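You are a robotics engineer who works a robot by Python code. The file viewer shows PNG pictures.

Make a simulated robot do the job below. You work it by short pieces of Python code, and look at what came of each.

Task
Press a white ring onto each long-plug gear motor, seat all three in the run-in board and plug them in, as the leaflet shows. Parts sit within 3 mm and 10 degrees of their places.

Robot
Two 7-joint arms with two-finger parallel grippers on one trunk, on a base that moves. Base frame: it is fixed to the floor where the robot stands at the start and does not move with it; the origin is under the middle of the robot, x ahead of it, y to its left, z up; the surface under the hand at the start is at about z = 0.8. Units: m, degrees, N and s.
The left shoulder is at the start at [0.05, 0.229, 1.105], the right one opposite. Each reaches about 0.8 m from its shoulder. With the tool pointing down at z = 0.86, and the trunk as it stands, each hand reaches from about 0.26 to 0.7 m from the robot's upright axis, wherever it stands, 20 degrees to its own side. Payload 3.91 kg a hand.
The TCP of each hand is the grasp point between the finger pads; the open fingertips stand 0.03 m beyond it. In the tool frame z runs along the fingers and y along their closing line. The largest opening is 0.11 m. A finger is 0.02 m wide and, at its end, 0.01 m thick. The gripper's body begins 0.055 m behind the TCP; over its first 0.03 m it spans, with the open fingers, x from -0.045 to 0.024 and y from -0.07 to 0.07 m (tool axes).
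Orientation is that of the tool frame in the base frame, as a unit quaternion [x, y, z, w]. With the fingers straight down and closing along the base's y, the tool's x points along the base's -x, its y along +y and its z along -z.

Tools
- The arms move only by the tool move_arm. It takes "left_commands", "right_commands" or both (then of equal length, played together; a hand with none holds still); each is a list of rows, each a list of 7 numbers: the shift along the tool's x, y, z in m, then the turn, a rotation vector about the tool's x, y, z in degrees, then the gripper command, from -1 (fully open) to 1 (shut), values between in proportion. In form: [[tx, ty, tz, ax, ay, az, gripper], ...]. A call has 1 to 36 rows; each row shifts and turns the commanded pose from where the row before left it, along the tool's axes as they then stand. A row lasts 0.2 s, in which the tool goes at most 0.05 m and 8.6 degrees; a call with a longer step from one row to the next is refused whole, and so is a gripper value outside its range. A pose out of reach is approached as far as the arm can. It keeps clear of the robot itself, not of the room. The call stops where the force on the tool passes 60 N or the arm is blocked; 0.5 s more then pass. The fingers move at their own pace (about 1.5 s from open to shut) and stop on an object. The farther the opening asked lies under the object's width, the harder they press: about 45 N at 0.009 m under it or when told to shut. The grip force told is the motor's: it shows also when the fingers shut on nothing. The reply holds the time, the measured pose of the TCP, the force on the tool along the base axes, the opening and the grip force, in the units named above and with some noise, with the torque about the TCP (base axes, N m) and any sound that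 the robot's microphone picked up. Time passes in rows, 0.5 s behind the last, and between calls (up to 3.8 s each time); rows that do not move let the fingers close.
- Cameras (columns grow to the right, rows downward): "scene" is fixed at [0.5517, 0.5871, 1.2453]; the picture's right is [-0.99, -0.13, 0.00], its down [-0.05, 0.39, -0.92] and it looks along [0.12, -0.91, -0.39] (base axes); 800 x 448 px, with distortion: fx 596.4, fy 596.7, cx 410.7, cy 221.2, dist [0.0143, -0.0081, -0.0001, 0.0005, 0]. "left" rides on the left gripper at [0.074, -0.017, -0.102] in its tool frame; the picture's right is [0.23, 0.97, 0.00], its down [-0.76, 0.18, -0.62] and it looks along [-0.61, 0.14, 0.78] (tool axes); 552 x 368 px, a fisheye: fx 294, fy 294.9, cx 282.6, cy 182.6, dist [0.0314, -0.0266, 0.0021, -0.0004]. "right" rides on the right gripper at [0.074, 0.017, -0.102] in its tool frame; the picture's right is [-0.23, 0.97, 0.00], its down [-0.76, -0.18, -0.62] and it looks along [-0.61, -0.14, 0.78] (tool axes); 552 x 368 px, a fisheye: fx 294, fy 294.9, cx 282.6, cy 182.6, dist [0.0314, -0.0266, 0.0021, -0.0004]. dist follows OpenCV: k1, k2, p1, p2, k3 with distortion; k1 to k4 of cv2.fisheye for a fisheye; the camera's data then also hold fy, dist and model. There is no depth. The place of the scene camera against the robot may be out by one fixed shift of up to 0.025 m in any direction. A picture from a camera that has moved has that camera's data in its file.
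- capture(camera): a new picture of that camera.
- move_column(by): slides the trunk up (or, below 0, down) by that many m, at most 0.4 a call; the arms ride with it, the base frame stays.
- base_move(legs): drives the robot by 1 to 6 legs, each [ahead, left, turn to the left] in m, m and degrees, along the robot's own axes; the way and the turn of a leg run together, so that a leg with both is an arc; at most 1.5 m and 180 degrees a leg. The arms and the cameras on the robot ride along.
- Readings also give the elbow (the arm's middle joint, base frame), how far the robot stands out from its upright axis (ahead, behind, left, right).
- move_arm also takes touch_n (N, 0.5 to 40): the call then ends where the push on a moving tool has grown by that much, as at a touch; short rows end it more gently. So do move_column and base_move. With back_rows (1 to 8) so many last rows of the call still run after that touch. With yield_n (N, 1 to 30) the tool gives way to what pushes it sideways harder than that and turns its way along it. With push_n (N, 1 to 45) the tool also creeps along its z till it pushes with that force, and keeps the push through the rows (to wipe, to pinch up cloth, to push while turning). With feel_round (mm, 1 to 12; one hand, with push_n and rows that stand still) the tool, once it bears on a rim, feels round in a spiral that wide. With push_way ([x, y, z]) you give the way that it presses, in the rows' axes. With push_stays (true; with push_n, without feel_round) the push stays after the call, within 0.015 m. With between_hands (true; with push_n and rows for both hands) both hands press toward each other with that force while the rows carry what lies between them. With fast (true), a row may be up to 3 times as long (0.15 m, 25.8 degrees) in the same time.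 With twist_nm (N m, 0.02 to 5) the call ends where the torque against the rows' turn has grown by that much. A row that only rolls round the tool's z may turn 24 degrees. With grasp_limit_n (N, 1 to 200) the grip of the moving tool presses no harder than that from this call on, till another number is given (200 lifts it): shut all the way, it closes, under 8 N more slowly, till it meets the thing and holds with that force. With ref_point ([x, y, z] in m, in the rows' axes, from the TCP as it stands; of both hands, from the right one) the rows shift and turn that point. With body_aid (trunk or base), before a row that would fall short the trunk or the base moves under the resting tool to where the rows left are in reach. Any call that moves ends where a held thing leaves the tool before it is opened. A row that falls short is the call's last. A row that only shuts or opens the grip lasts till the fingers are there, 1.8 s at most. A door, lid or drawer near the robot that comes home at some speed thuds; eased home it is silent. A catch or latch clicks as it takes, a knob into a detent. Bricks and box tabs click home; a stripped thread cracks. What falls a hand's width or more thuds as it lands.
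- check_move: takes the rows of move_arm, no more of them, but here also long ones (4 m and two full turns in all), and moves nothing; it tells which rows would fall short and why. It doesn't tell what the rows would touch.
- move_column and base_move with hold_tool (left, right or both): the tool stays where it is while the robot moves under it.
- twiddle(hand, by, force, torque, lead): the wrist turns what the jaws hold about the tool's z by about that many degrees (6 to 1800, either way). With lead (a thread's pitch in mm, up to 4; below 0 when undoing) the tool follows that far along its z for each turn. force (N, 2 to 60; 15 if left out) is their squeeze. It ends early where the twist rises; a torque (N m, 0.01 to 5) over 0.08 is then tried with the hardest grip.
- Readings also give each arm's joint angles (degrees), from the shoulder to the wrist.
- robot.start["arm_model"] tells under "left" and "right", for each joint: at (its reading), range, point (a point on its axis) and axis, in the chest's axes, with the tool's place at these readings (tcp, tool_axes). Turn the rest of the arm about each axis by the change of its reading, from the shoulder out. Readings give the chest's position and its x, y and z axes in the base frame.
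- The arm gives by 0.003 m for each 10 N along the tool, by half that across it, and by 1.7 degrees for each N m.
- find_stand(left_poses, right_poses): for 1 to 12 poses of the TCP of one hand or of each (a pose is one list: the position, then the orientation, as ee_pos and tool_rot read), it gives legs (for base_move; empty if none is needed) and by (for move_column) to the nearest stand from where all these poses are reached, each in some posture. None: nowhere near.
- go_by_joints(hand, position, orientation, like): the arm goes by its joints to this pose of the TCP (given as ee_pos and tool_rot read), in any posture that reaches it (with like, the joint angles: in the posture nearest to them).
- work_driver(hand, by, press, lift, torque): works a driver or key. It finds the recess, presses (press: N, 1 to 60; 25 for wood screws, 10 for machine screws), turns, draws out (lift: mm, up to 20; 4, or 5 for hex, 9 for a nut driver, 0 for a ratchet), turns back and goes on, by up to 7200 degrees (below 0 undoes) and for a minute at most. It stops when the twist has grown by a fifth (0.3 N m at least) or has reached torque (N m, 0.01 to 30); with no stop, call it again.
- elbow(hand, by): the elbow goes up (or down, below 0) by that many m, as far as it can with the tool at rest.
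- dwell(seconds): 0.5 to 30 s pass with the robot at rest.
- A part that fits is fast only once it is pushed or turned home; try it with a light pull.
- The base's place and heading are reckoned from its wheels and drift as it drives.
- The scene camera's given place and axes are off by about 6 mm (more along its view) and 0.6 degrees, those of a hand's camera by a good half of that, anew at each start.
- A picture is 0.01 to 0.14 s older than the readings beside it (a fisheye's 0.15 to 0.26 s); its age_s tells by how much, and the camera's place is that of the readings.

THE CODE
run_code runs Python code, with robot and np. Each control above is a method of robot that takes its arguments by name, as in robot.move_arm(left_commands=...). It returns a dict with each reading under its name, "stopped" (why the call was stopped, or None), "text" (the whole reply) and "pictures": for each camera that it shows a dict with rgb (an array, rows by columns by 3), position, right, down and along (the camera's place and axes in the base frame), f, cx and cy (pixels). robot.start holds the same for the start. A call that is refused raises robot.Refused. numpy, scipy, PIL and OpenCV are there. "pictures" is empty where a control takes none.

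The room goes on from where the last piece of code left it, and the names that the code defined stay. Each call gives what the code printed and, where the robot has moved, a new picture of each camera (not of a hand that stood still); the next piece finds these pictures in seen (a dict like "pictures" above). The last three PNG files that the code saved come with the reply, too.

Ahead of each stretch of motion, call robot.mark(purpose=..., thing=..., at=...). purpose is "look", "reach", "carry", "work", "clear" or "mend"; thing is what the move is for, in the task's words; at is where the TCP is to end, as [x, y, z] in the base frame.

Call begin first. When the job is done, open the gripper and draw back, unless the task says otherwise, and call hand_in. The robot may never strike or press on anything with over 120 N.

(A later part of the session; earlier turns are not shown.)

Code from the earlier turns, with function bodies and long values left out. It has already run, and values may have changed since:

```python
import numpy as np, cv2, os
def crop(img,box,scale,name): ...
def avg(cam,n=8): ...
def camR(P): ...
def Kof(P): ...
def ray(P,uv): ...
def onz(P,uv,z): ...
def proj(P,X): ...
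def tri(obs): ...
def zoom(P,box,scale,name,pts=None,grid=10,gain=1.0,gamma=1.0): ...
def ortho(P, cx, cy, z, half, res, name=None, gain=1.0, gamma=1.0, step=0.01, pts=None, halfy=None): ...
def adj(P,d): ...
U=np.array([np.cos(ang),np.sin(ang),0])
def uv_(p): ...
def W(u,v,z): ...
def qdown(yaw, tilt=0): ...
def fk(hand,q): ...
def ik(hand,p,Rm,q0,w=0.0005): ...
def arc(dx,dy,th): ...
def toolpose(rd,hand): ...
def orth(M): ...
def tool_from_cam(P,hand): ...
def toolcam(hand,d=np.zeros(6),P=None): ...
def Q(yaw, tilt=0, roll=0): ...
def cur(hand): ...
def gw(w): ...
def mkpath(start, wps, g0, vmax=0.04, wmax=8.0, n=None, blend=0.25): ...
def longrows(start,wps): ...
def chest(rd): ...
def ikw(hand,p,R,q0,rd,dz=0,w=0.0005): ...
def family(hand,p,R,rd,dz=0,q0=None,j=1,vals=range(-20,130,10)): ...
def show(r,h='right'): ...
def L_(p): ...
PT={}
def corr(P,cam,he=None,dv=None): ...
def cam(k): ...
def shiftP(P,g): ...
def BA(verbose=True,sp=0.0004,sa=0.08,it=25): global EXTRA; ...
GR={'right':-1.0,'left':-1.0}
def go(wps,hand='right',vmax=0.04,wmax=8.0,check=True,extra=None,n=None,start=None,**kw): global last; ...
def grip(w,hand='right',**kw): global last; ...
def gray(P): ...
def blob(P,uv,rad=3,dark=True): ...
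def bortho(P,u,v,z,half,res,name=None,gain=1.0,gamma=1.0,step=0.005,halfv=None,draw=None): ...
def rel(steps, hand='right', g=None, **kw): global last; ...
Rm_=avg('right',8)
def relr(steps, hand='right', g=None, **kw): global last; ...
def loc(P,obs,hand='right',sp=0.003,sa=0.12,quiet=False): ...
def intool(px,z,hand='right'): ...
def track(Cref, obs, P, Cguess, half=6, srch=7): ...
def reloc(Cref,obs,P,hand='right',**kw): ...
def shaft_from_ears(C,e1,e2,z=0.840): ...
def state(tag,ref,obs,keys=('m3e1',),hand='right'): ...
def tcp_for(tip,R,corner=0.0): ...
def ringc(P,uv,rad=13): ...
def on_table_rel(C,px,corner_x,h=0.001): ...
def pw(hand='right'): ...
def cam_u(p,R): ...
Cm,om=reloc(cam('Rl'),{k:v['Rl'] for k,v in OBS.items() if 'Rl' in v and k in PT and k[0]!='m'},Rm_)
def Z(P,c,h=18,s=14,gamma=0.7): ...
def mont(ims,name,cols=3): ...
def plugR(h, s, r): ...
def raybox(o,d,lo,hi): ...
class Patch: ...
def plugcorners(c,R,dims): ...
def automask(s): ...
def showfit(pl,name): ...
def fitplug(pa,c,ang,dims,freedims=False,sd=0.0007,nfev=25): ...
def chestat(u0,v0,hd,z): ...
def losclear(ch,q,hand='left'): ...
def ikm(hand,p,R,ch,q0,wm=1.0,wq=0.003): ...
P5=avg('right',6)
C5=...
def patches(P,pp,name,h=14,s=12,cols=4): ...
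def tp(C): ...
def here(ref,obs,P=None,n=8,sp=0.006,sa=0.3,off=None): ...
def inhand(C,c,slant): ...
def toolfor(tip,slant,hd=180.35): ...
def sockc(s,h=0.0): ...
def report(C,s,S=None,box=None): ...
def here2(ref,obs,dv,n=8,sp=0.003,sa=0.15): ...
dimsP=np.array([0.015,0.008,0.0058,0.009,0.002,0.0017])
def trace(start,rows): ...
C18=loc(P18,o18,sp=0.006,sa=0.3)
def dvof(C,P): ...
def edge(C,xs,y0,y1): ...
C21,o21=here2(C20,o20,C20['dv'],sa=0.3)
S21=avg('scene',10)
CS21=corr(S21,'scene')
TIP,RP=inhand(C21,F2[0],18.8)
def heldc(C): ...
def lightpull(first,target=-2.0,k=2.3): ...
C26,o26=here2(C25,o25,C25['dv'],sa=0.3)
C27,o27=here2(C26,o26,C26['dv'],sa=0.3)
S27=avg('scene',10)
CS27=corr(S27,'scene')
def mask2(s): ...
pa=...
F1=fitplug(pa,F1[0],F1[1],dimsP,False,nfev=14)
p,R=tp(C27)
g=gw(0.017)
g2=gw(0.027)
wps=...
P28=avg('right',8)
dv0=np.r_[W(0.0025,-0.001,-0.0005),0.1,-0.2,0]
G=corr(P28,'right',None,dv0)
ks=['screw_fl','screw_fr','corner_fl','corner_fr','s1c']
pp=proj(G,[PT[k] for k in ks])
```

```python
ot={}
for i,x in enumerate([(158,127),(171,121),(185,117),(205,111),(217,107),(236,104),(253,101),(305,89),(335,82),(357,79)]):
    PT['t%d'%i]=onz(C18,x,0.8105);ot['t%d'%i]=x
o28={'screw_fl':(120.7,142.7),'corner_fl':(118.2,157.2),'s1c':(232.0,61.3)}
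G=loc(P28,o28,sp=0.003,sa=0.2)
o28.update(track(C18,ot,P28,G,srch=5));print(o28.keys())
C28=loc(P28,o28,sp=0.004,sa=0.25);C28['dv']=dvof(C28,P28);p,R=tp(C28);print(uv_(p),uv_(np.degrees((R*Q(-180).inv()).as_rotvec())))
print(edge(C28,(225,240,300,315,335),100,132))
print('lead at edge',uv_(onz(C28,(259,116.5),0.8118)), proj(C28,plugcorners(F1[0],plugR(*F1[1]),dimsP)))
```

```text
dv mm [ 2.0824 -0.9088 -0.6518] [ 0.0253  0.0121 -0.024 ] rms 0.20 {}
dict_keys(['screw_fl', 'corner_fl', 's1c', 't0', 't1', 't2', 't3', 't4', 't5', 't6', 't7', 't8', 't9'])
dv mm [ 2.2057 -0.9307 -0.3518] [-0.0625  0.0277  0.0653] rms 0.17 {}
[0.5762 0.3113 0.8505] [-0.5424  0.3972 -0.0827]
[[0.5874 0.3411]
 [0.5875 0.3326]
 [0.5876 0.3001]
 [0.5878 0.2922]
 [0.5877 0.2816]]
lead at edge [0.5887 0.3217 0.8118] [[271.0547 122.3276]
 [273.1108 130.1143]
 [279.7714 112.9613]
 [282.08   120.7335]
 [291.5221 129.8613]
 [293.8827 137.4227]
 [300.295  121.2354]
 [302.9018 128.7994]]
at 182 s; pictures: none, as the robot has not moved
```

```python
d=np.array([0.5755,0.3113,0.8335])-uv_(p);print(d)
robot.mark(purpose='reach',thing='plug of motor 1',at=L_(W(0.576,0.342,0.8335)))
steps=[(d[0]*0.5,d[1],d[2]*0.35),(d[0]*0.5,0,d[2]*0.35),(0,0,d[2]*0.22),(0,0.001,d[2]*0.08)]+[(0,x,0) for x in (0.003,0.004,0.005,0.005,0.005,0.004,0.003,0.001)]
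gs=[GR['right']]*4+[gw(w) for w in np.linspace(0.025,0.013,8)]
r=relr(steps,g=gs)
```

```text
[-0.0007 -0.     -0.017 ]
{'stopped': None, 'right_ee_pos': [0.6641, 0.0734, 0.8334], 'right_force': [0.1, -0.6, 0.1], 'right_moment': [0.0, 0.0, -0.01], 'right_gripper_width': 0.0133, 'right_grip_force': 0.1, 'right_joint angles': [65.9, 4.7, -89.6, 71.7, 67.8, -81.9, -110.0]}
[] [("right joints allow a turn about the tool's z of", [320.0, -60.0])]
at [0.5718 0.3444 0.8341] moved mm [ -2.2766  32.1245 -16.7365] deg [-0.1058  0.0717  0.0481]
at 185 s; pictures: scene, right
```

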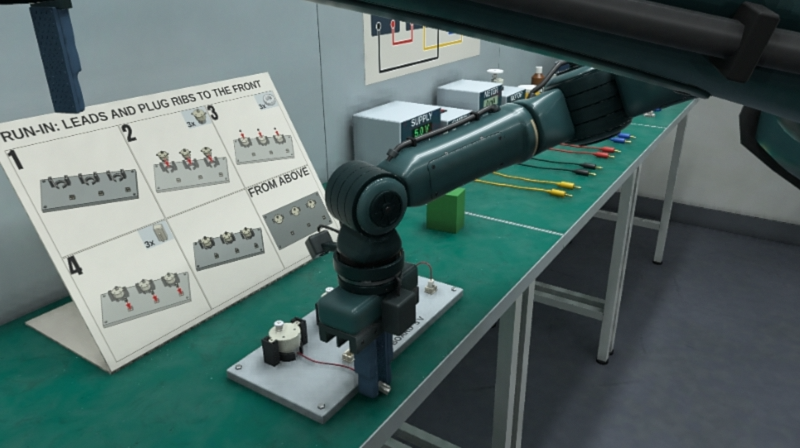

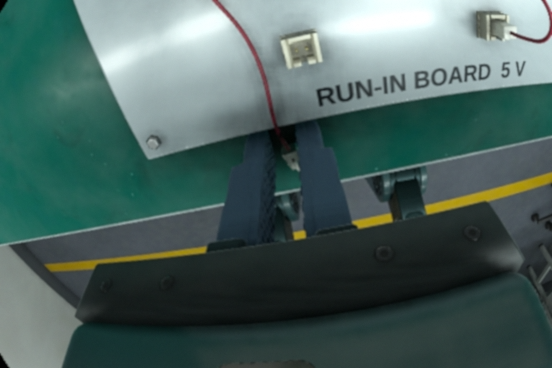

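```python
C29,o29=here2(C28,o28,C28['dv'],sa=0.25);S29=avg('scene',10);CS29=corr(S29,'scene')
p,R=tp(C29);print(uv_(np.degrees((R*Q(-180).inv()).as_rotvec())))
c_=W(0.567,uv_(p)[1],0.8047);pc=plugcorners(c_,plugR(180,19,0),dimsP);x,y=proj(CS29,c_).astype(int)
a=zoom(C29,(250,110,330,190),9,None,pts=proj(C29,pc),gamma=0.7)
b=zoom(S29,(x-20,y-20,x+20,y+20),18,None,pts=proj(CS29,pc),gamma=0.7)
mont([a,b],'m.png',2)
```

```text
11 of 13 rms 0.19 d [ 0.7061 -0.8406 -1.1435] [0.0125 0.0336 0.0425] TRUE [0.5747 0.3426 0.8326]
[-0.6514  0.5042  0.008 ]
at 185 s; pictures: m.png
```

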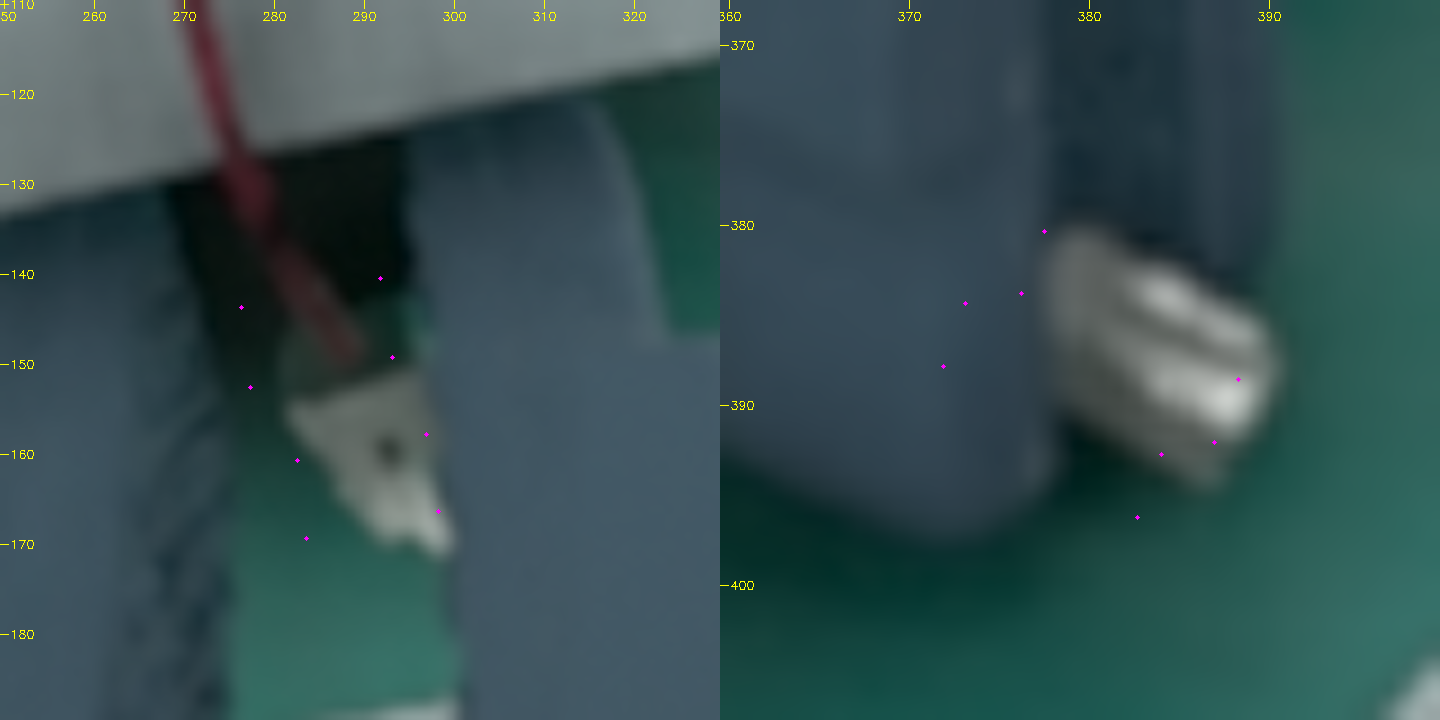

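```python
r=relr([(0.001,0,0.0002),(0.0009,0,0.0002),(0,0,0),(0,0,0)])
for _ in range(2): robot.capture(camera='right')
C30,o30=here2(C29,o29,C29['dv'],sa=0.25)
zoom(C30,(250,110,330,190),9,'z.png',gamma=0.7)
```

```text
{'stopped': None, 'right_ee_pos': [0.6648, 0.0705, 0.833], 'right_force': [0.0, -0.4, -0.1], 'right_moment': [0.01, 0.03, 0.04], 'right_gripper_width': 0.0131, 'right_grip_force': 0.0, 'right_joint angles': [66.0, 4.6, -89.5, 71.0, 67.9, -81.8, -110.6]}
[] [('left_mean force', [0.0, 0.61, 0.0]), ('right_mean force', [-0.6, -0.5, -0.66]), ("right joints allow a turn about the tool's z of", [320.0, -60.0])]
at [0.5739 0.3434 0.8332] moved mm [ 2.1791 -1.0292 -0.9526] deg [ 0.0863  0.0936 -0.0434]
11 of 11 rms 0.23 d [0.1569 0.3514 0.5929] [-0.0832  0.0703  0.051 ] TRUE [0.577  0.3419 0.8323]
at 186 s; pictures: scene, z.png
```

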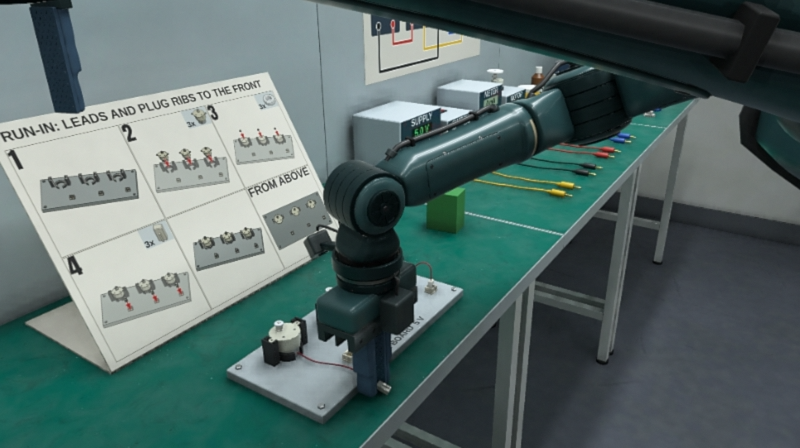

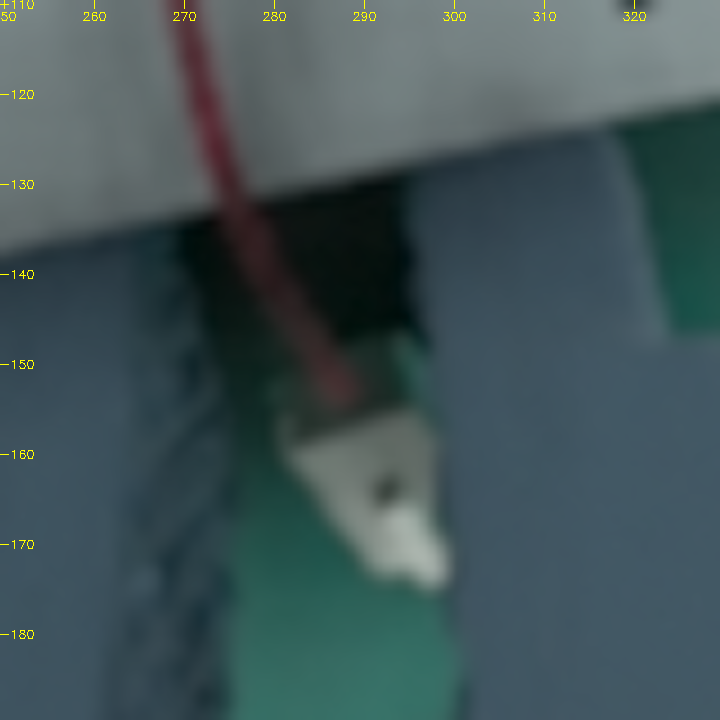

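```python
S30=avg('scene',10)
r=grip(0.0,grasp_limit_n=30)
```

```text
{'stopped': None, 'right_ee_pos': [0.6649, 0.0706, 0.8332], 'right_force': [-0.2, 0.2, 1.1], 'right_moment': [0.05, -0.01, -0.01], 'right_gripper_width': 0.0069, 'right_grip_force': 36.5, 'right_joint angles': [66.0, 4.6, -89.5, 71.0, 67.9, -81.8, -110.6]}
[] [('left_mean force', [0.11, -0.02, -0.04]), ('right_mean force', [-0.32, 0.09, 0.05]), ("right joints allow a turn about the tool's z of", [320.0, -60.0])]
at 187 s; pictures: scene, right
```

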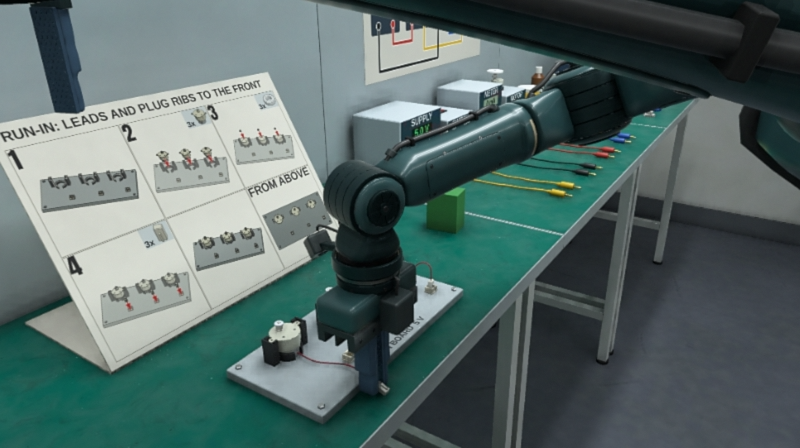

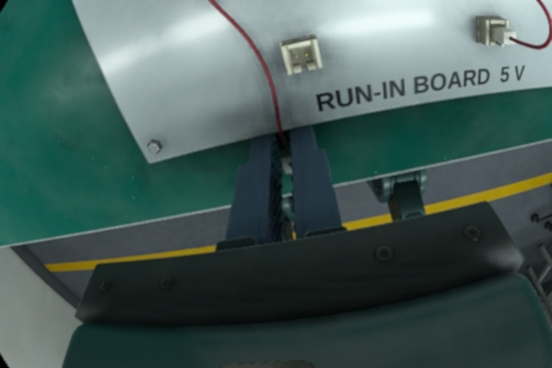

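```python
C31,o31=here2(C30,o30,C30['dv'],sa=0.25);S31=avg('scene',12);CS31=corr(S31,'scene')
TIP2,RP2=TIP.copy(),RP
pc=heldc(C31);x,y=proj(CS31,pc.mean(0)).astype(int)
a=zoom(C31,(265,135,305,180),12,None,pts=proj(C31,pc),gamma=0.7)
a2=zoom(C21,(265,135,305,180),12,None,pts=proj(C31,pc),gamma=0.7)
b=zoom(S31,(x-12,y-14,x+15,y+13),20,None,pts=proj(CS31,pc),gamma=0.7)
pc2=heldc(C21);x,y=proj(CS21,pc2.mean(0)).astype(int)
b2=zoom(S21,(x-12,y-14,x+15,y+13),20,None,pts=proj(CS21,pc2),gamma=0.7)
mont([a,a2,b,b2],'m.png',2)
```

```text
11 of 11 rms 0.27 d [-0.0554  0.0312 -0.0272] [-0.0088  0.0388  0.0206] TRUE [0.577  0.3421 0.8324]
at 187 s; pictures: m.png
```

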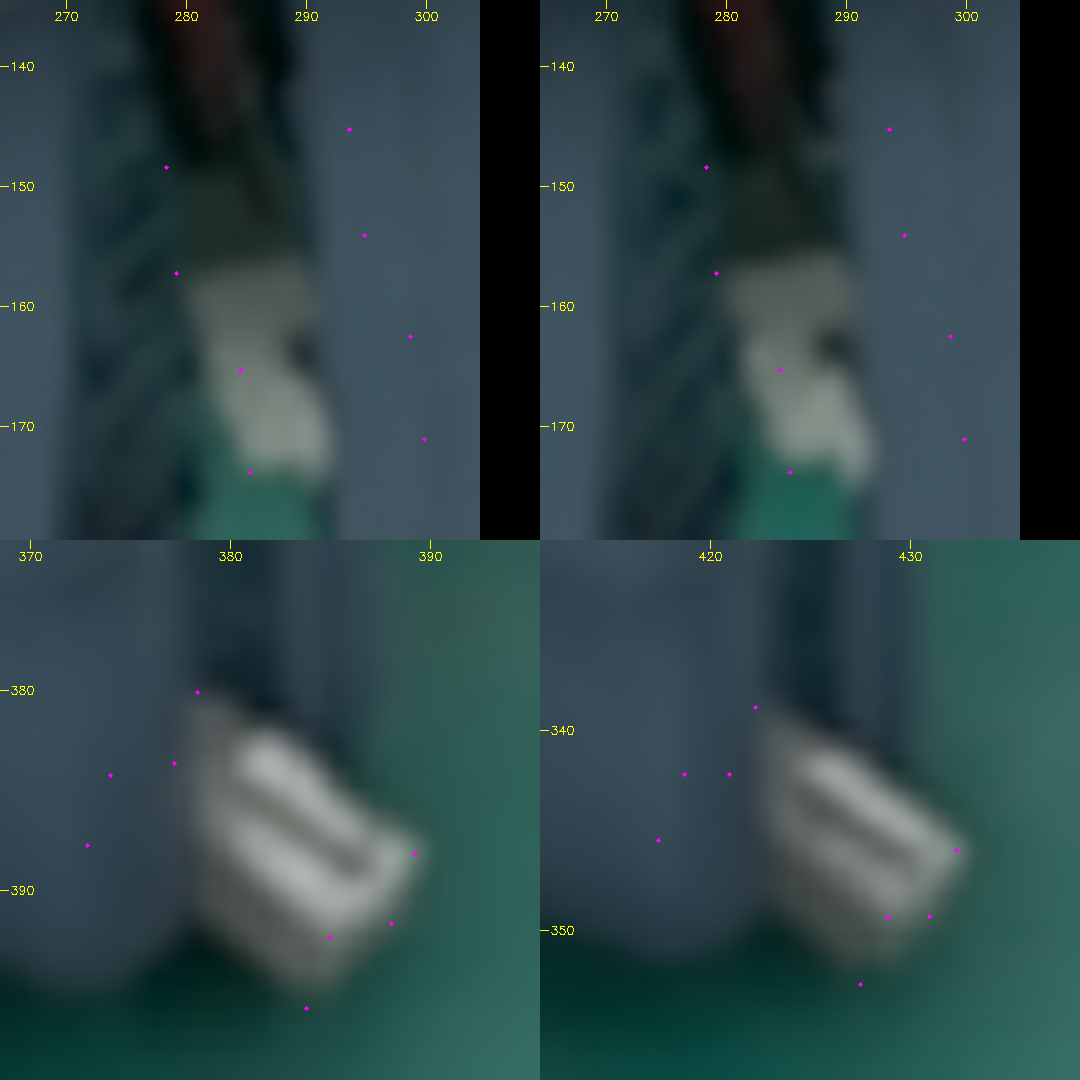

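```python
TIP=TIP2+np.array([-0.0003,0,-0.0002])
s1=W(0.6222,0.3247,0.818);BI=W(-0.0006,0.0001,0)
p,R=tp(C31);g=GR['right']
wps=[(p+W(-0.0015,0,0.022),R,g),toolfor(W(0.592,0.334,0.833),55)+(g,),toolfor(s1+BI+[0,0,0.005],90)+(g,)]
robot.mark(purpose='carry',thing='plug of motor 1',at=L_(toolfor(s1+[0,0,-0.0055],90)[0]))
r=go(wps,start=(p,R),vmax=0.015,wmax=6.5)
```

```text
{'stopped': None, 'right_ee_pos': [0.6784, 0.0461, 0.8514], 'right_force': [-0.7, -0.7, -0.1], 'right_moment': [0.01, 0.05, 0.05], 'right_gripper_width': 0.0069, 'right_grip_force': 36.6, 'right_joint angles': [63.1, 6.7, -117.3, 91.0, -10.3, -89.9, -62.0]}
[] [("right joints allow a turn about the tool's z of", [270.0, -140.0])]
rows 15 at [0.5969 0.3245 0.8517] err mm [-2.009  -0.2063  2.3662] deg [-0.149  -0.1283  0.0573]
at 190 s; pictures: scene, right
```

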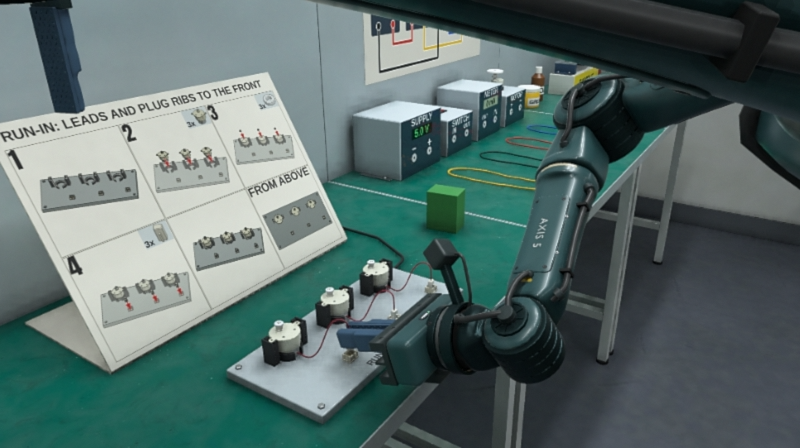

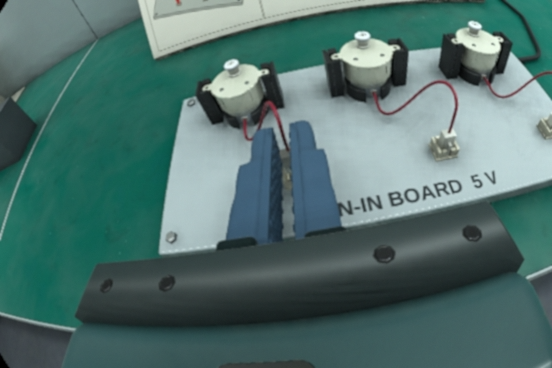

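```python
P32=avg('right',8);S32=avg('scene',10)
G=corr(P32,'right',None,np.r_[W(0.0012,-0.0005,-0.0007),0.15,-0.3,0])
ks=['screw_fl','corner_fl','screw_rl','corner_rl','m1e1','m1e2','m1sh','m2e2','m2sh','m3e1','m3e2','m3sh']
pp=proj(G,[PT[k] for k in ks]);print(dict(zip(ks,np.round(pp,1).tolist())));patches(P32,pp,'m.png',15,11)
```

```text
{'screw_fl': [168.9, 238.4], 'corner_fl': [156.1, 255.8], 'screw_rl': [190.0, 104.8], 'corner_rl': [182.9, 101.9], 'm1e1': [205.5, 88.8], 'm1e2': [262.3, 73.8], 'm1sh': [229.4, 65.5], 'm2e2': [393.2, 49.4], 'm2sh': [360.8, 36.9], 'm3e1': [454.4, 43.3], 'm3e2': [498.5, 42.1], 'm3sh': [473.7, 27.5]}
at 190 s; pictures: m.png
```

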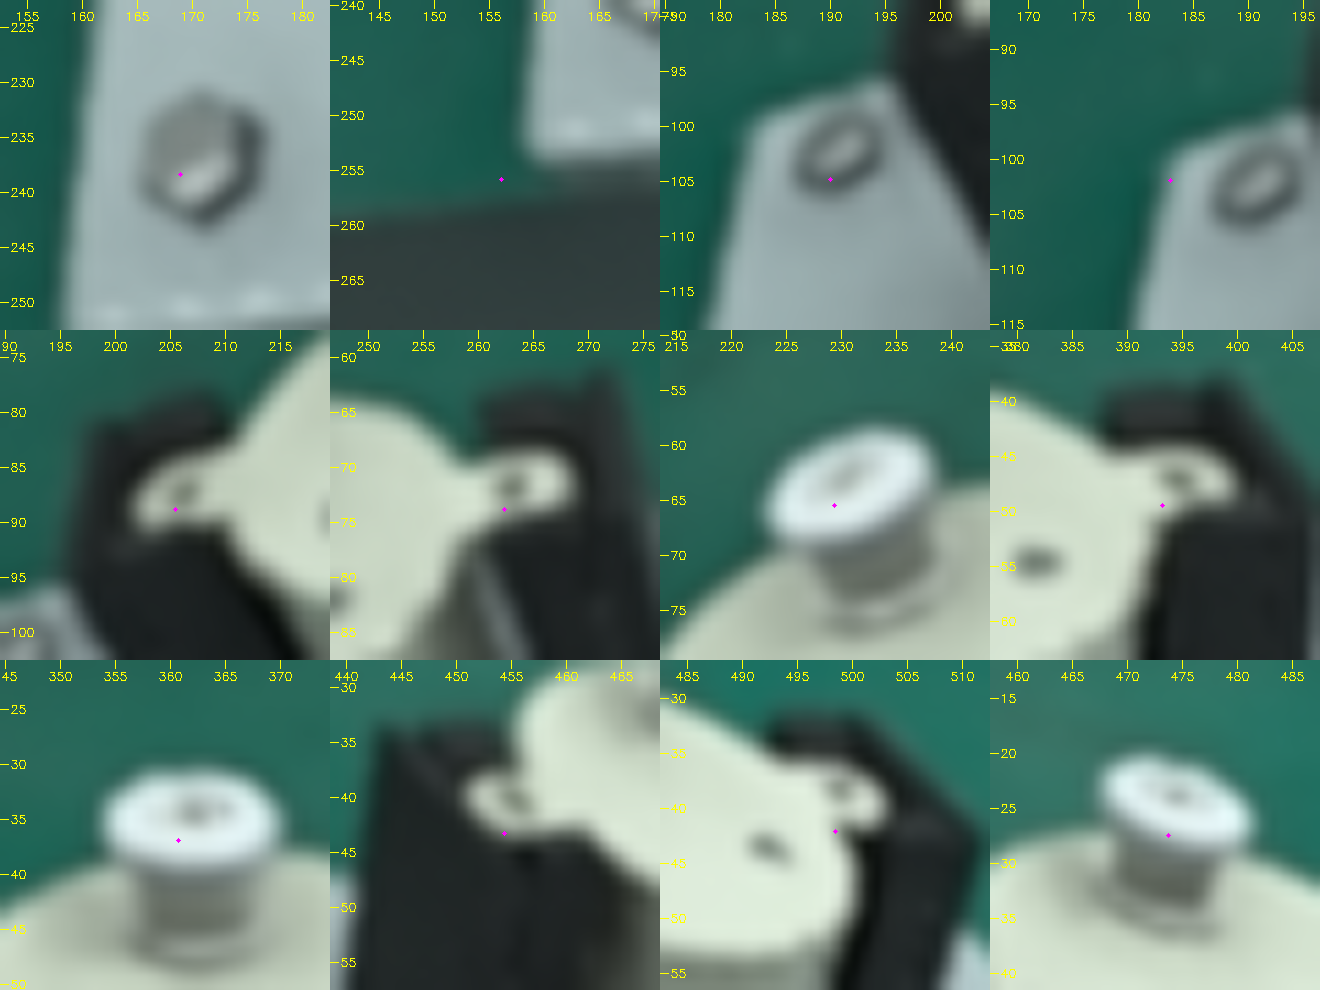

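```python
o32={'screw_fl':(170.2,236.3),'corner_fl':(157.9,254.5),'screw_rl':(190.6,101.9),'corner_rl':(182.8,99.3),'m1e1':(206.3,87.4),'m1e2':(263.0,71.8),'m1sh':(230.7,62.8),'m2e2':(394.7,47.1),'m2sh':(362.0,34.2),'m3e1':(455.2,40.2),'m3e2':(498.8,38.2),'m3sh':(474.5,23.8)}
G=loc(P32,o32,sp=0.006,sa=0.3)
o32.update(track(C28,{k:v for k,v in o28.items() if k[0]=='t'},P32,G,srch=4));print(o32.keys())
C32=loc(P32,o32,sp=0.006,sa=0.3);C32['dv']=dvof(C32,P32)
report(G,s1);e=report(C32,s1,S32)
```

```text
dv mm [ 0.5536  0.8748 -1.4251] [ 0.4772  0.0981 -0.185 ] rms 0.48 {'screw_rl': (np.float64(-0.1), np.float64(0.7)), 'm1e1': (np.float64(-0.1), np.float64(-1.0)), 'm1e2': (np.float64(0.3), np.float64(-0.7)), 'm2e2': (np.float64(-0.5), np.float64(-0.7)), 'm3e2': (np.float64(0.3), np.float64(0.8)), 'm3sh': (np.float64(-0.0), np.float64(0.7))}
dict_keys(['screw_fl', 'corner_fl', 'screw_rl', 'corner_rl', 'm1e1', 'm1e2', 'm1sh', 'm2e2', 'm2sh', 'm3e1', 'm3e2', 'm3sh', 't2', 't3', 't4', 't5', 't6', 't7', 't8', 't9'])
dv mm [ 0.4642  0.4845 -1.2259] [ 0.5862  0.1266 -0.0393] rms 0.41 {'m1e1': (np.float64(-0.1), np.float64(-1.0)), 'm1e2': (np.float64(0.1), np.float64(-0.7)), 'm1sh': (np.float64(-0.7), np.float64(0.1)), 'm2e2': (np.float64(-0.6), np.float64(-0.7)), 'm3e2': (np.float64(0.5), np.float64(0.9)), 'm3sh': (np.float64(0.1), np.float64(0.7))}
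tip-socket mm [-2.1055  0.8607  5.8986] rot err [ 0.3106  0.1097 -0.128 ]
tip-socket mm [-2.2282  0.5684  6.0702] rot err [0.3979 0.1811 0.0175]
at 190 s; pictures: m.png
```

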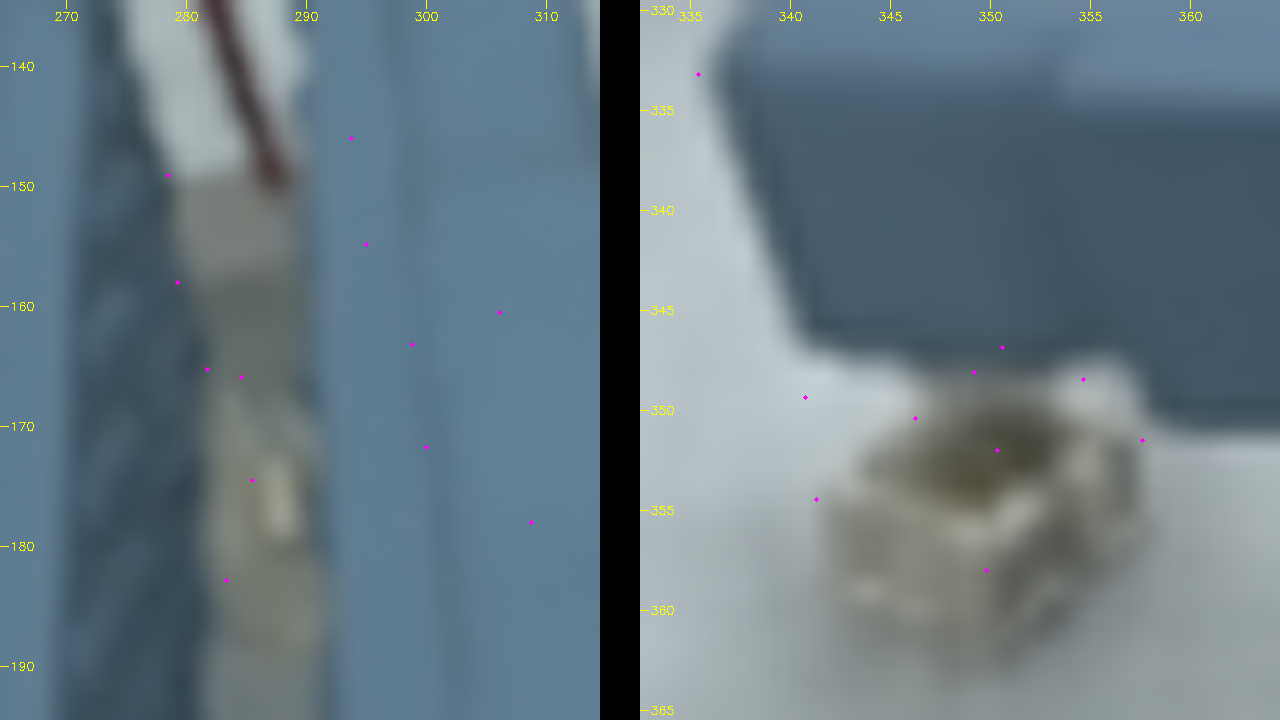

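```python
robot.mark(purpose='work',thing='plug of motor 1',at=L_(toolfor(s1+[0,0,-0.0055],90)[0]))
r=relr([(0.0009,-0.0004,-0.0023),(0.0005,-0.0002,-0.0023)])
for _ in range(3): robot.capture(camera='right')
C33,o33=here2(C32,o32,C32['dv'],sa=0.3);e=report(C33,s1)
if abs(e[0]+0.0007)<0.0007 and abs(e[1]-0.0001)<0.0007:
    r=relr([(0,0,0)]*10,push_n=8,push_way=pw('right'))
    for _ in range(2): robot.capture(camera='right')
    C33,o33=here2(C33,o33,C33['dv'],sa=0.3);e=report(C33,s1,avg('scene',6))
```

```text
{'stopped': None, 'right_ee_pos': [0.6784, 0.0458, 0.8459], 'right_force': [0.5, -0.1, 1.0], 'right_moment': [0.04, -0.02, 0.0], 'right_gripper_width': 0.0069, 'right_grip_force': 37.2, 'right_joint angles': [62.6, 6.6, -117.5, 89.9, -10.6, -89.1, -61.6]}
[] [("right joints allow a turn about the tool's z of", [270.0, -140.0])]
at [0.5973 0.3238 0.8441] moved mm [ 0.4077 -0.6888 -7.6139] deg [-0.058   0.1545 -0.0917]
20 of 20 rms 0.43 d [ 1.9876 -0.4975  4.0315] [-0.5132 -0.4611  0.0317] TRUE [0.5997 0.3238 0.8469]
tip-socket mm [ 0.3871 -0.7942  2.6763] rot err [ 0.0665 -0.2974 -0.0421]
at 191 s; pictures: scene, right
```

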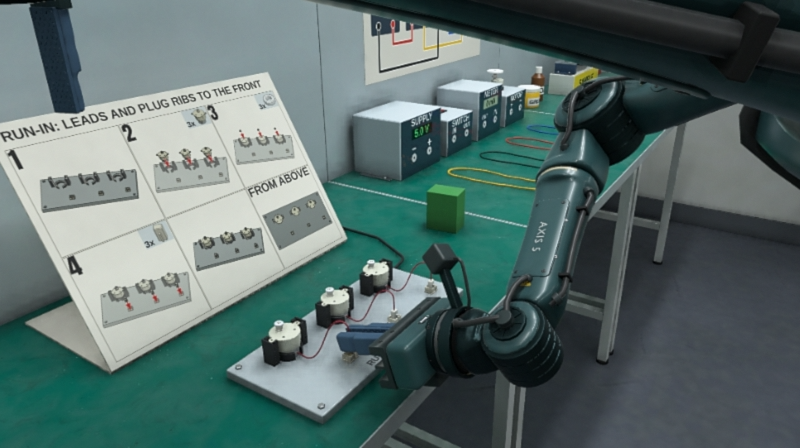

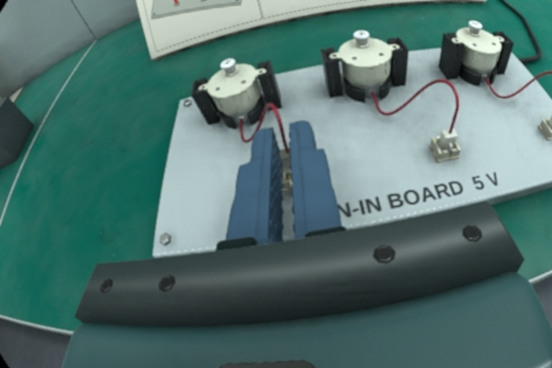

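```python
r=relr([(-0.0005,0.0005,-0.001),(-0.0002,0.0002,-0.0013)])
for _ in range(3): robot.capture(camera='right')
C34,o34=here2(C33,o33,C33['dv'],sa=0.3);e=report(C34,s1)
if abs(e[0]+0.0007)<0.0008 and abs(e[1]-0.0001)<0.0008:
    r=relr([(0,0,0)]*10,push_n=8,push_way=pw('right'))
    for _ in range(2): robot.capture(camera='right')
    C34,o34=here2(C34,o34,C34['dv'],sa=0.3);e=report(C34,s1,avg('scene',6))
```

```text
{'stopped': None, 'right_ee_pos': [0.6783, 0.0452, 0.8448], 'right_force': [0.0, -0.3, -0.5], 'right_moment': [0.0, 0.03, 0.01], 'right_gripper_width': 0.0069, 'right_grip_force': 37.0, 'right_joint angles': [62.3, 6.3, -117.6, 89.5, -10.7, -89.0, -61.4]}
[] [("right joints allow a turn about the tool's z of", [270.0, -140.0])]
at [0.5982 0.3259 0.8427] moved mm [ 0.9552  2.1685 -1.4133] deg [ 0.1072 -0.0425  0.0998]
20 of 20 rms 0.43 d [-1.5777 -1.4783 -1.3535] [-0.0719  0.0577 -0.0581] TRUE [0.5991 0.3244 0.8441]
tip-socket mm [-0.2261 -0.0793 -0.0823] rot err [ 0.0841 -0.3179 -0.0003]
{'stopped': None, 'right_ee_pos': [0.6779, 0.0459, 0.84], 'right_force': [-2.3, 3.0, 8.5], 'right_moment': [-0.02, -0.04, 0.04], 'right_gripper_width': 0.0069, 'right_grip_force': 37.6, 'right_joint angles': [61.7, 6.1, -117.9, 88.6, -11.5, -88.8, -60.9]}
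['heard: snap'] [('left_mean force', [0.07, -0.02, 0.25]), ('right_mean force', [-1.71, 2.48, 6.42]), ("right joints allow a turn about the tool's z of", [270.0, -140.0]), ('heard', 'snap')]
at [0.5963 0.326  0.8387] moved mm [-1.9593  0.0558 -3.9863] deg [ 0.1343 -0.4484  0.0676]
20 of 20 rms 0.48 d [ 1.2363  0.2816 -0.9557] [0.0022 0.0191 0.0285] TRUE [0.5984 0.3248 0.8392]
tip-socket mm [-0.7532  0.3547 -4.8512] rot err [ 0.2119 -0.7482  0.0955]
at 193 s; pictures: scene, right, m.png
```

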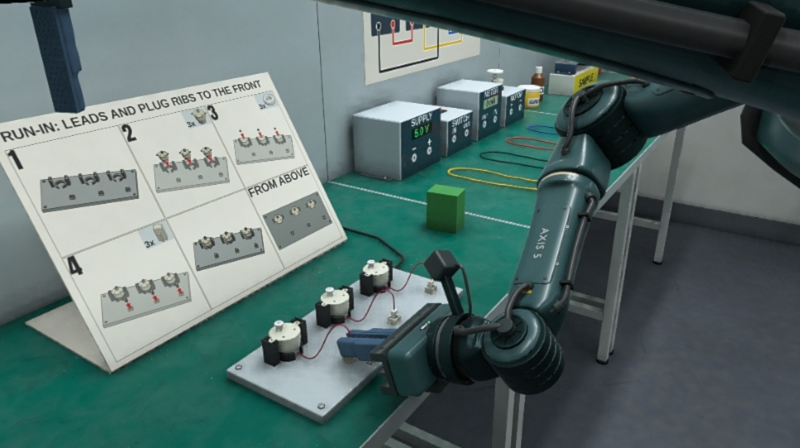

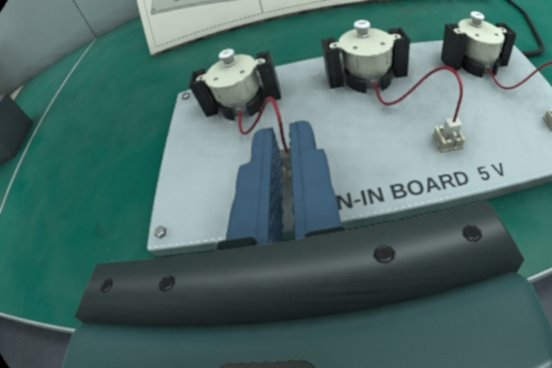

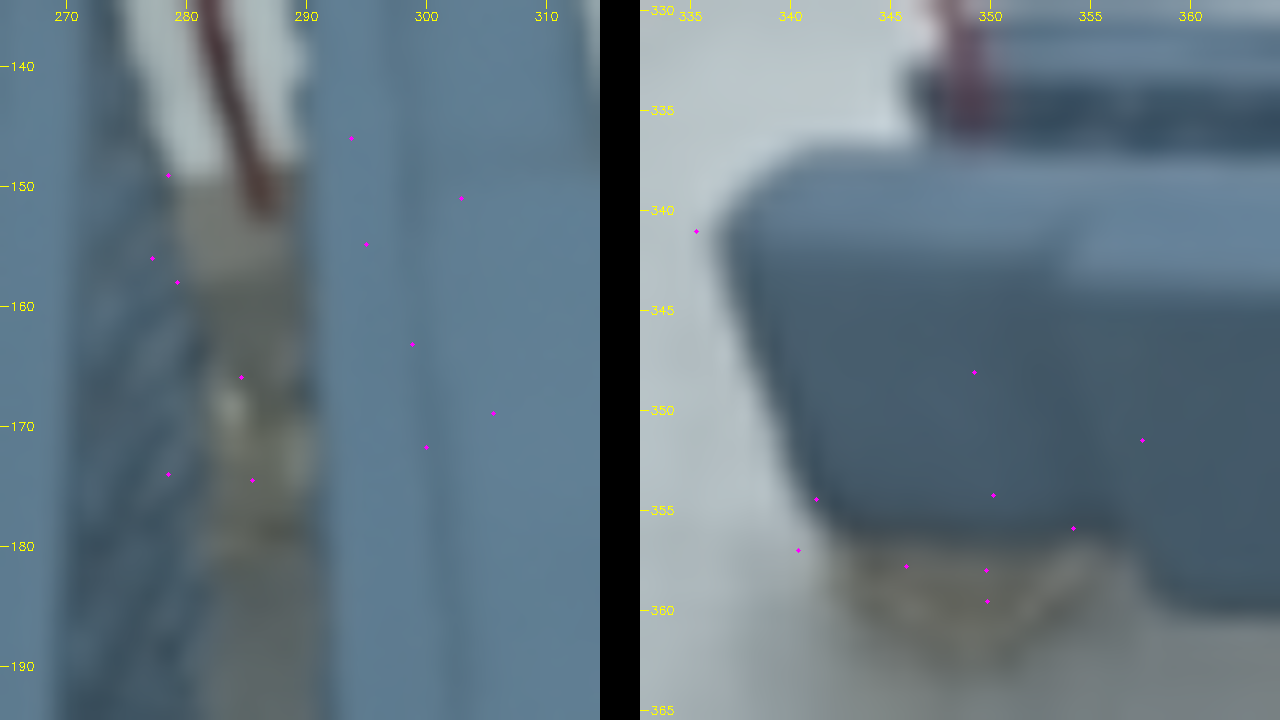

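```python
f=lightpull(0.0033,target=-1.8)
C35,o35=here2(C34,o34,C34['dv'],sa=0.3);e=report(C35,s1)
```

```text
{'stopped': None, 'right_ee_pos': [0.6782, 0.0458, 0.8402], 'right_force': [2.5, 1.8, -0.3], 'right_moment': [0.03, -0.05, 0.09], 'right_gripper_width': 0.0069, 'right_grip_force': 37.3, 'right_joint angles': [61.9, 6.3, -117.8, 88.9, -11.2, -88.7, -61.1]}
[] [('left_mean force', [-0.11, -0.37, -0.21]), ('right_mean force', [2.61, 3.1, -0.8]), ("right joints allow a turn about the tool's z of", [270.0, -140.0])]
at [0.5975 0.3256 0.8393] moved mm [ 1.2248 -0.4094  0.5656] deg [0.009  0.4212 0.0676]
F [ 1.0742  3.9075 -0.8   ] None
{'stopped': None, 'right_ee_pos': [0.6783, 0.0459, 0.8402], 'right_force': [-2.9, 1.7, 0.9], 'right_moment': [0.02, -0.07, 0.08], 'right_gripper_width': 0.0069, 'right_grip_force': 36.3, 'right_joint angles': [61.7, 6.1, -117.6, 88.6, -11.1, -88.8, -61.1]}
[] [('left_mean force', [0.18, 0.34, -0.18]), ('right_mean force', [-2.29, 2.07, 0.88]), ("right joints allow a turn about the tool's z of", [270.0, -140.0])]
at [0.5965 0.3261 0.8396] moved mm [-1.0455  0.5265  0.332 ] deg [-0.0289 -0.0323 -0.2441]
F [-2.9459  0.9225  0.88  ] None
20 of 20 rms 0.48 d [ 0.2062  0.008  -0.8056] [ 0.0003 -0.0827 -0.0987] TRUE [0.5988 0.3249 0.8393]
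tip-socket mm [-0.5099  0.3775 -4.8852] rot err [ 0.2278 -0.4344 -0.1797]
at 196 s; pictures: scene
```

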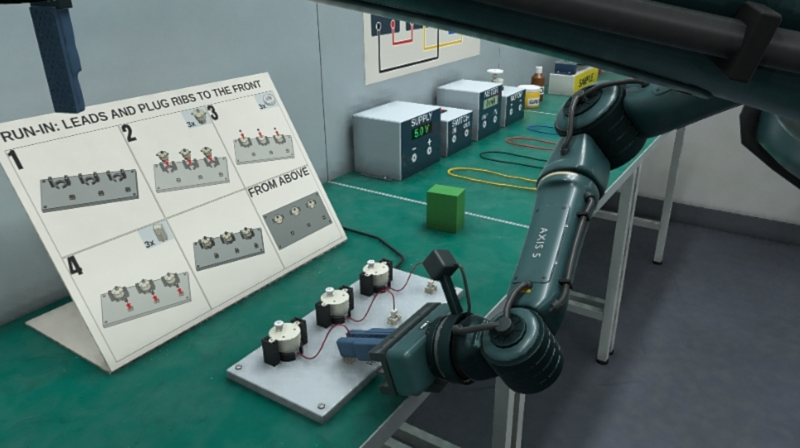

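```python
r=relr([(-0.0001,0,0.0005)]*2+[(0,0,0)]*3);f=uv_(np.array(r['right_mean force']));print('F',f,r.get('heard'))
C36,o36=here2(C35,o35,C35['dv'],sa=0.3);e=report(C36,s1)
```

```text
{'stopped': None, 'right_ee_pos': [0.6784, 0.0459, 0.8402], 'right_force': [-2.0, 1.8, 1.3], 'right_moment': [0.0, 0.0, 0.03], 'right_gripper_width': 0.0069, 'right_grip_force': 36.8, 'right_joint angles': [61.7, 6.1, -117.6, 88.6, -11.1, -88.9, -61.1]}
[] [('left_mean force', [-0.02, -0.47, 0.01]), ('right_mean force', [-2.09, 1.95, 1.02]), ("right joints allow a turn about the tool's z of", [270.0, -140.0])]
at [0.5965 0.3261 0.8397] moved mm [0.0739 0.0096 0.0824] deg [-0.0012  0.0135 -0.0236]
F [-2.714   0.8971  1.02  ] None
20 of 20 rms 0.50 d [-0.0576  0.0083 -0.0965] [-0.0111  0.003  -0.0032] TRUE [0.5988 0.3249 0.8393]
tip-socket mm [-0.4989  0.3791 -4.904 ] rot err [ 0.2153 -0.4227 -0.2065]
at 197 s; pictures: scene
```

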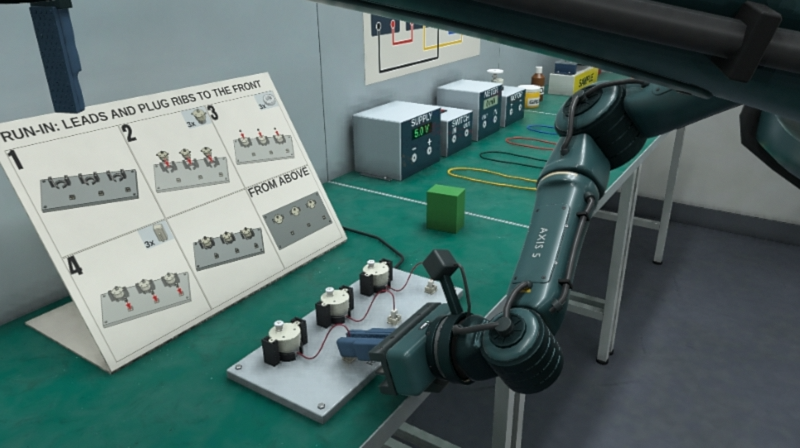

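```python
r=relr([(0,0,0.0007)]+[(0,0,0)]*3);f=uv_(np.array(r['right_mean force']));print('F',f,r.get('heard'))
C36,o36=here2(C35,o35,C35['dv'],sa=0.3);e=report(C36,s1)
```

```text
{'stopped': None, 'right_ee_pos': [0.6784, 0.046, 0.8402], 'right_force': [-2.7, 0.8, -2.5], 'right_moment': [0.05, 0.02, 0.08], 'right_gripper_width': 0.0069, 'right_grip_force': 36.5, 'right_joint angles': [61.7, 6.0, -117.5, 88.7, -10.9, -89.0, -61.2]}
[] [('left_mean force', [0.03, 0.14, 0.12]), ('right_mean force', [-2.23, 0.49, -2.59]), ("right joints allow a turn about the tool's z of", [270.0, -140.0])]
at [0.5969 0.3255 0.8396] moved mm [ 0.4091 -0.6023 -0.0984] deg [-0.0354  0.0689 -0.1656]
F [-2.2305 -0.4876 -2.59  ] None
20 of 20 rms 0.50 d [-0.4463  0.6772  0.0861] [-0.0108  0.0642  0.0841] TRUE [0.5988 0.325  0.8394]
tip-socket mm [-0.5354  0.387  -4.8699] rot err [ 0.1548 -0.298  -0.2848]
at 198 s; pictures: scene
```

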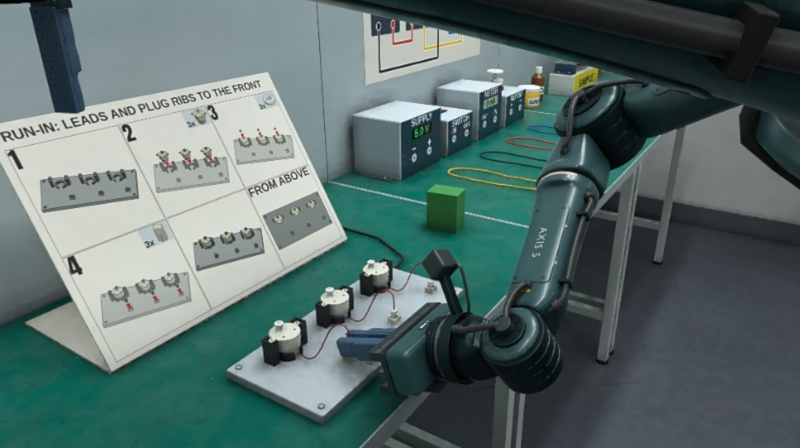

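```python
end=W(0.535,0.27,0.92)
robot.mark(purpose='clear',thing='plug of motor 1',at=L_(end))
r=relr([(-0.0004,0,-0.001),(0,0,0),(0,0,0),(0,0,0)],g=[1.0,gw(0.018),gw(0.018),gw(0.018)]);print(r.get('heard'))
p,R=tp(C36)
if r['right_gripper_width']>0.014:
    r=go([(p+W(-0.03,0,0.018),R,gw(0.035)),(end,Q(-180,-62),-1.0)],start=(p,R),vmax=0.025);print(r.get('heard'))
```

```text
{'stopped': None, 'right_ee_pos': [0.6787, 0.0466, 0.8416], 'right_force': [-0.7, -0.1, 0.8], 'right_moment': [-0.01, -0.01, 0.0], 'right_gripper_width': 0.018, 'right_grip_force': 0.0, 'right_joint angles': [61.8, 6.1, -117.5, 88.7, -10.9, -88.9, -61.3]}
[] [('left_mean force', [-0.26, 0.17, -0.06]), ('right_mean force', [0.55, 0.01, 0.34]), ("right joints allow a turn about the tool's z of", [270.0, -140.0])]
at [0.5972 0.3262 0.8397] moved mm [0.2786 0.6477 0.1069] deg [ 0.0194 -0.0008  0.032 ]
None
{'stopped': None, 'right_ee_pos': [0.5994, 0.0233, 0.9211], 'right_force': [0.4, -0.3, -0.2], 'right_moment': [0.0, -0.01, -0.03], 'right_gripper_width': 0.1099, 'right_grip_force': 0.0, 'right_joint angles': [68.9, 20.0, -111.7, 120.5, -0.1, -100.2, -69.3]}
[] [("right joints allow a turn about the tool's z of", [240.0, -150.0])]
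rows 7 at [0.5342 0.2704 0.9214] err mm [-0.7688  0.3688  1.3993] deg [0.1358 0.3215 0.1667]
None
at 201 s; pictures: scene, right
```

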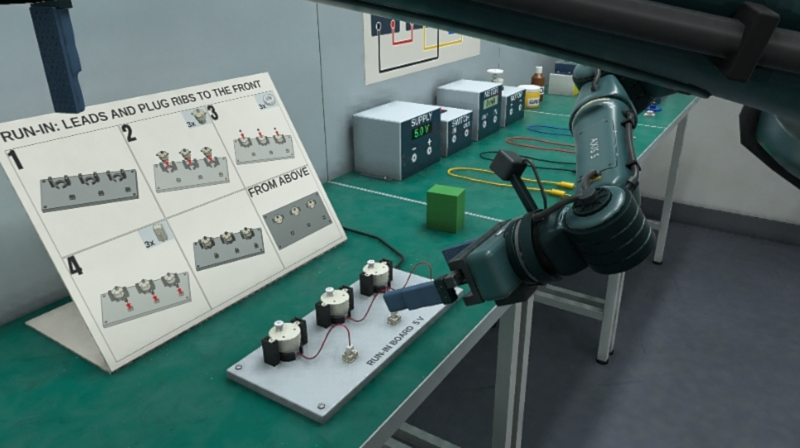

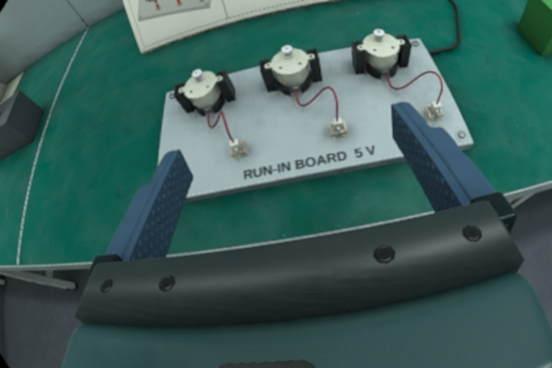

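```python
PF=avg('right',8);SF=avg('scene',12)
zoom(SF,(215,235,475,430),5,'s.png',grid=0)
zoom(PF,(90,40,480,240),3.5,'r.png',grid=0)
zoom(SF,(60,170,340,340),5,'l.png',grid=0)
```

```text
at 201 s; pictures: s.png, r.png, l.png
```

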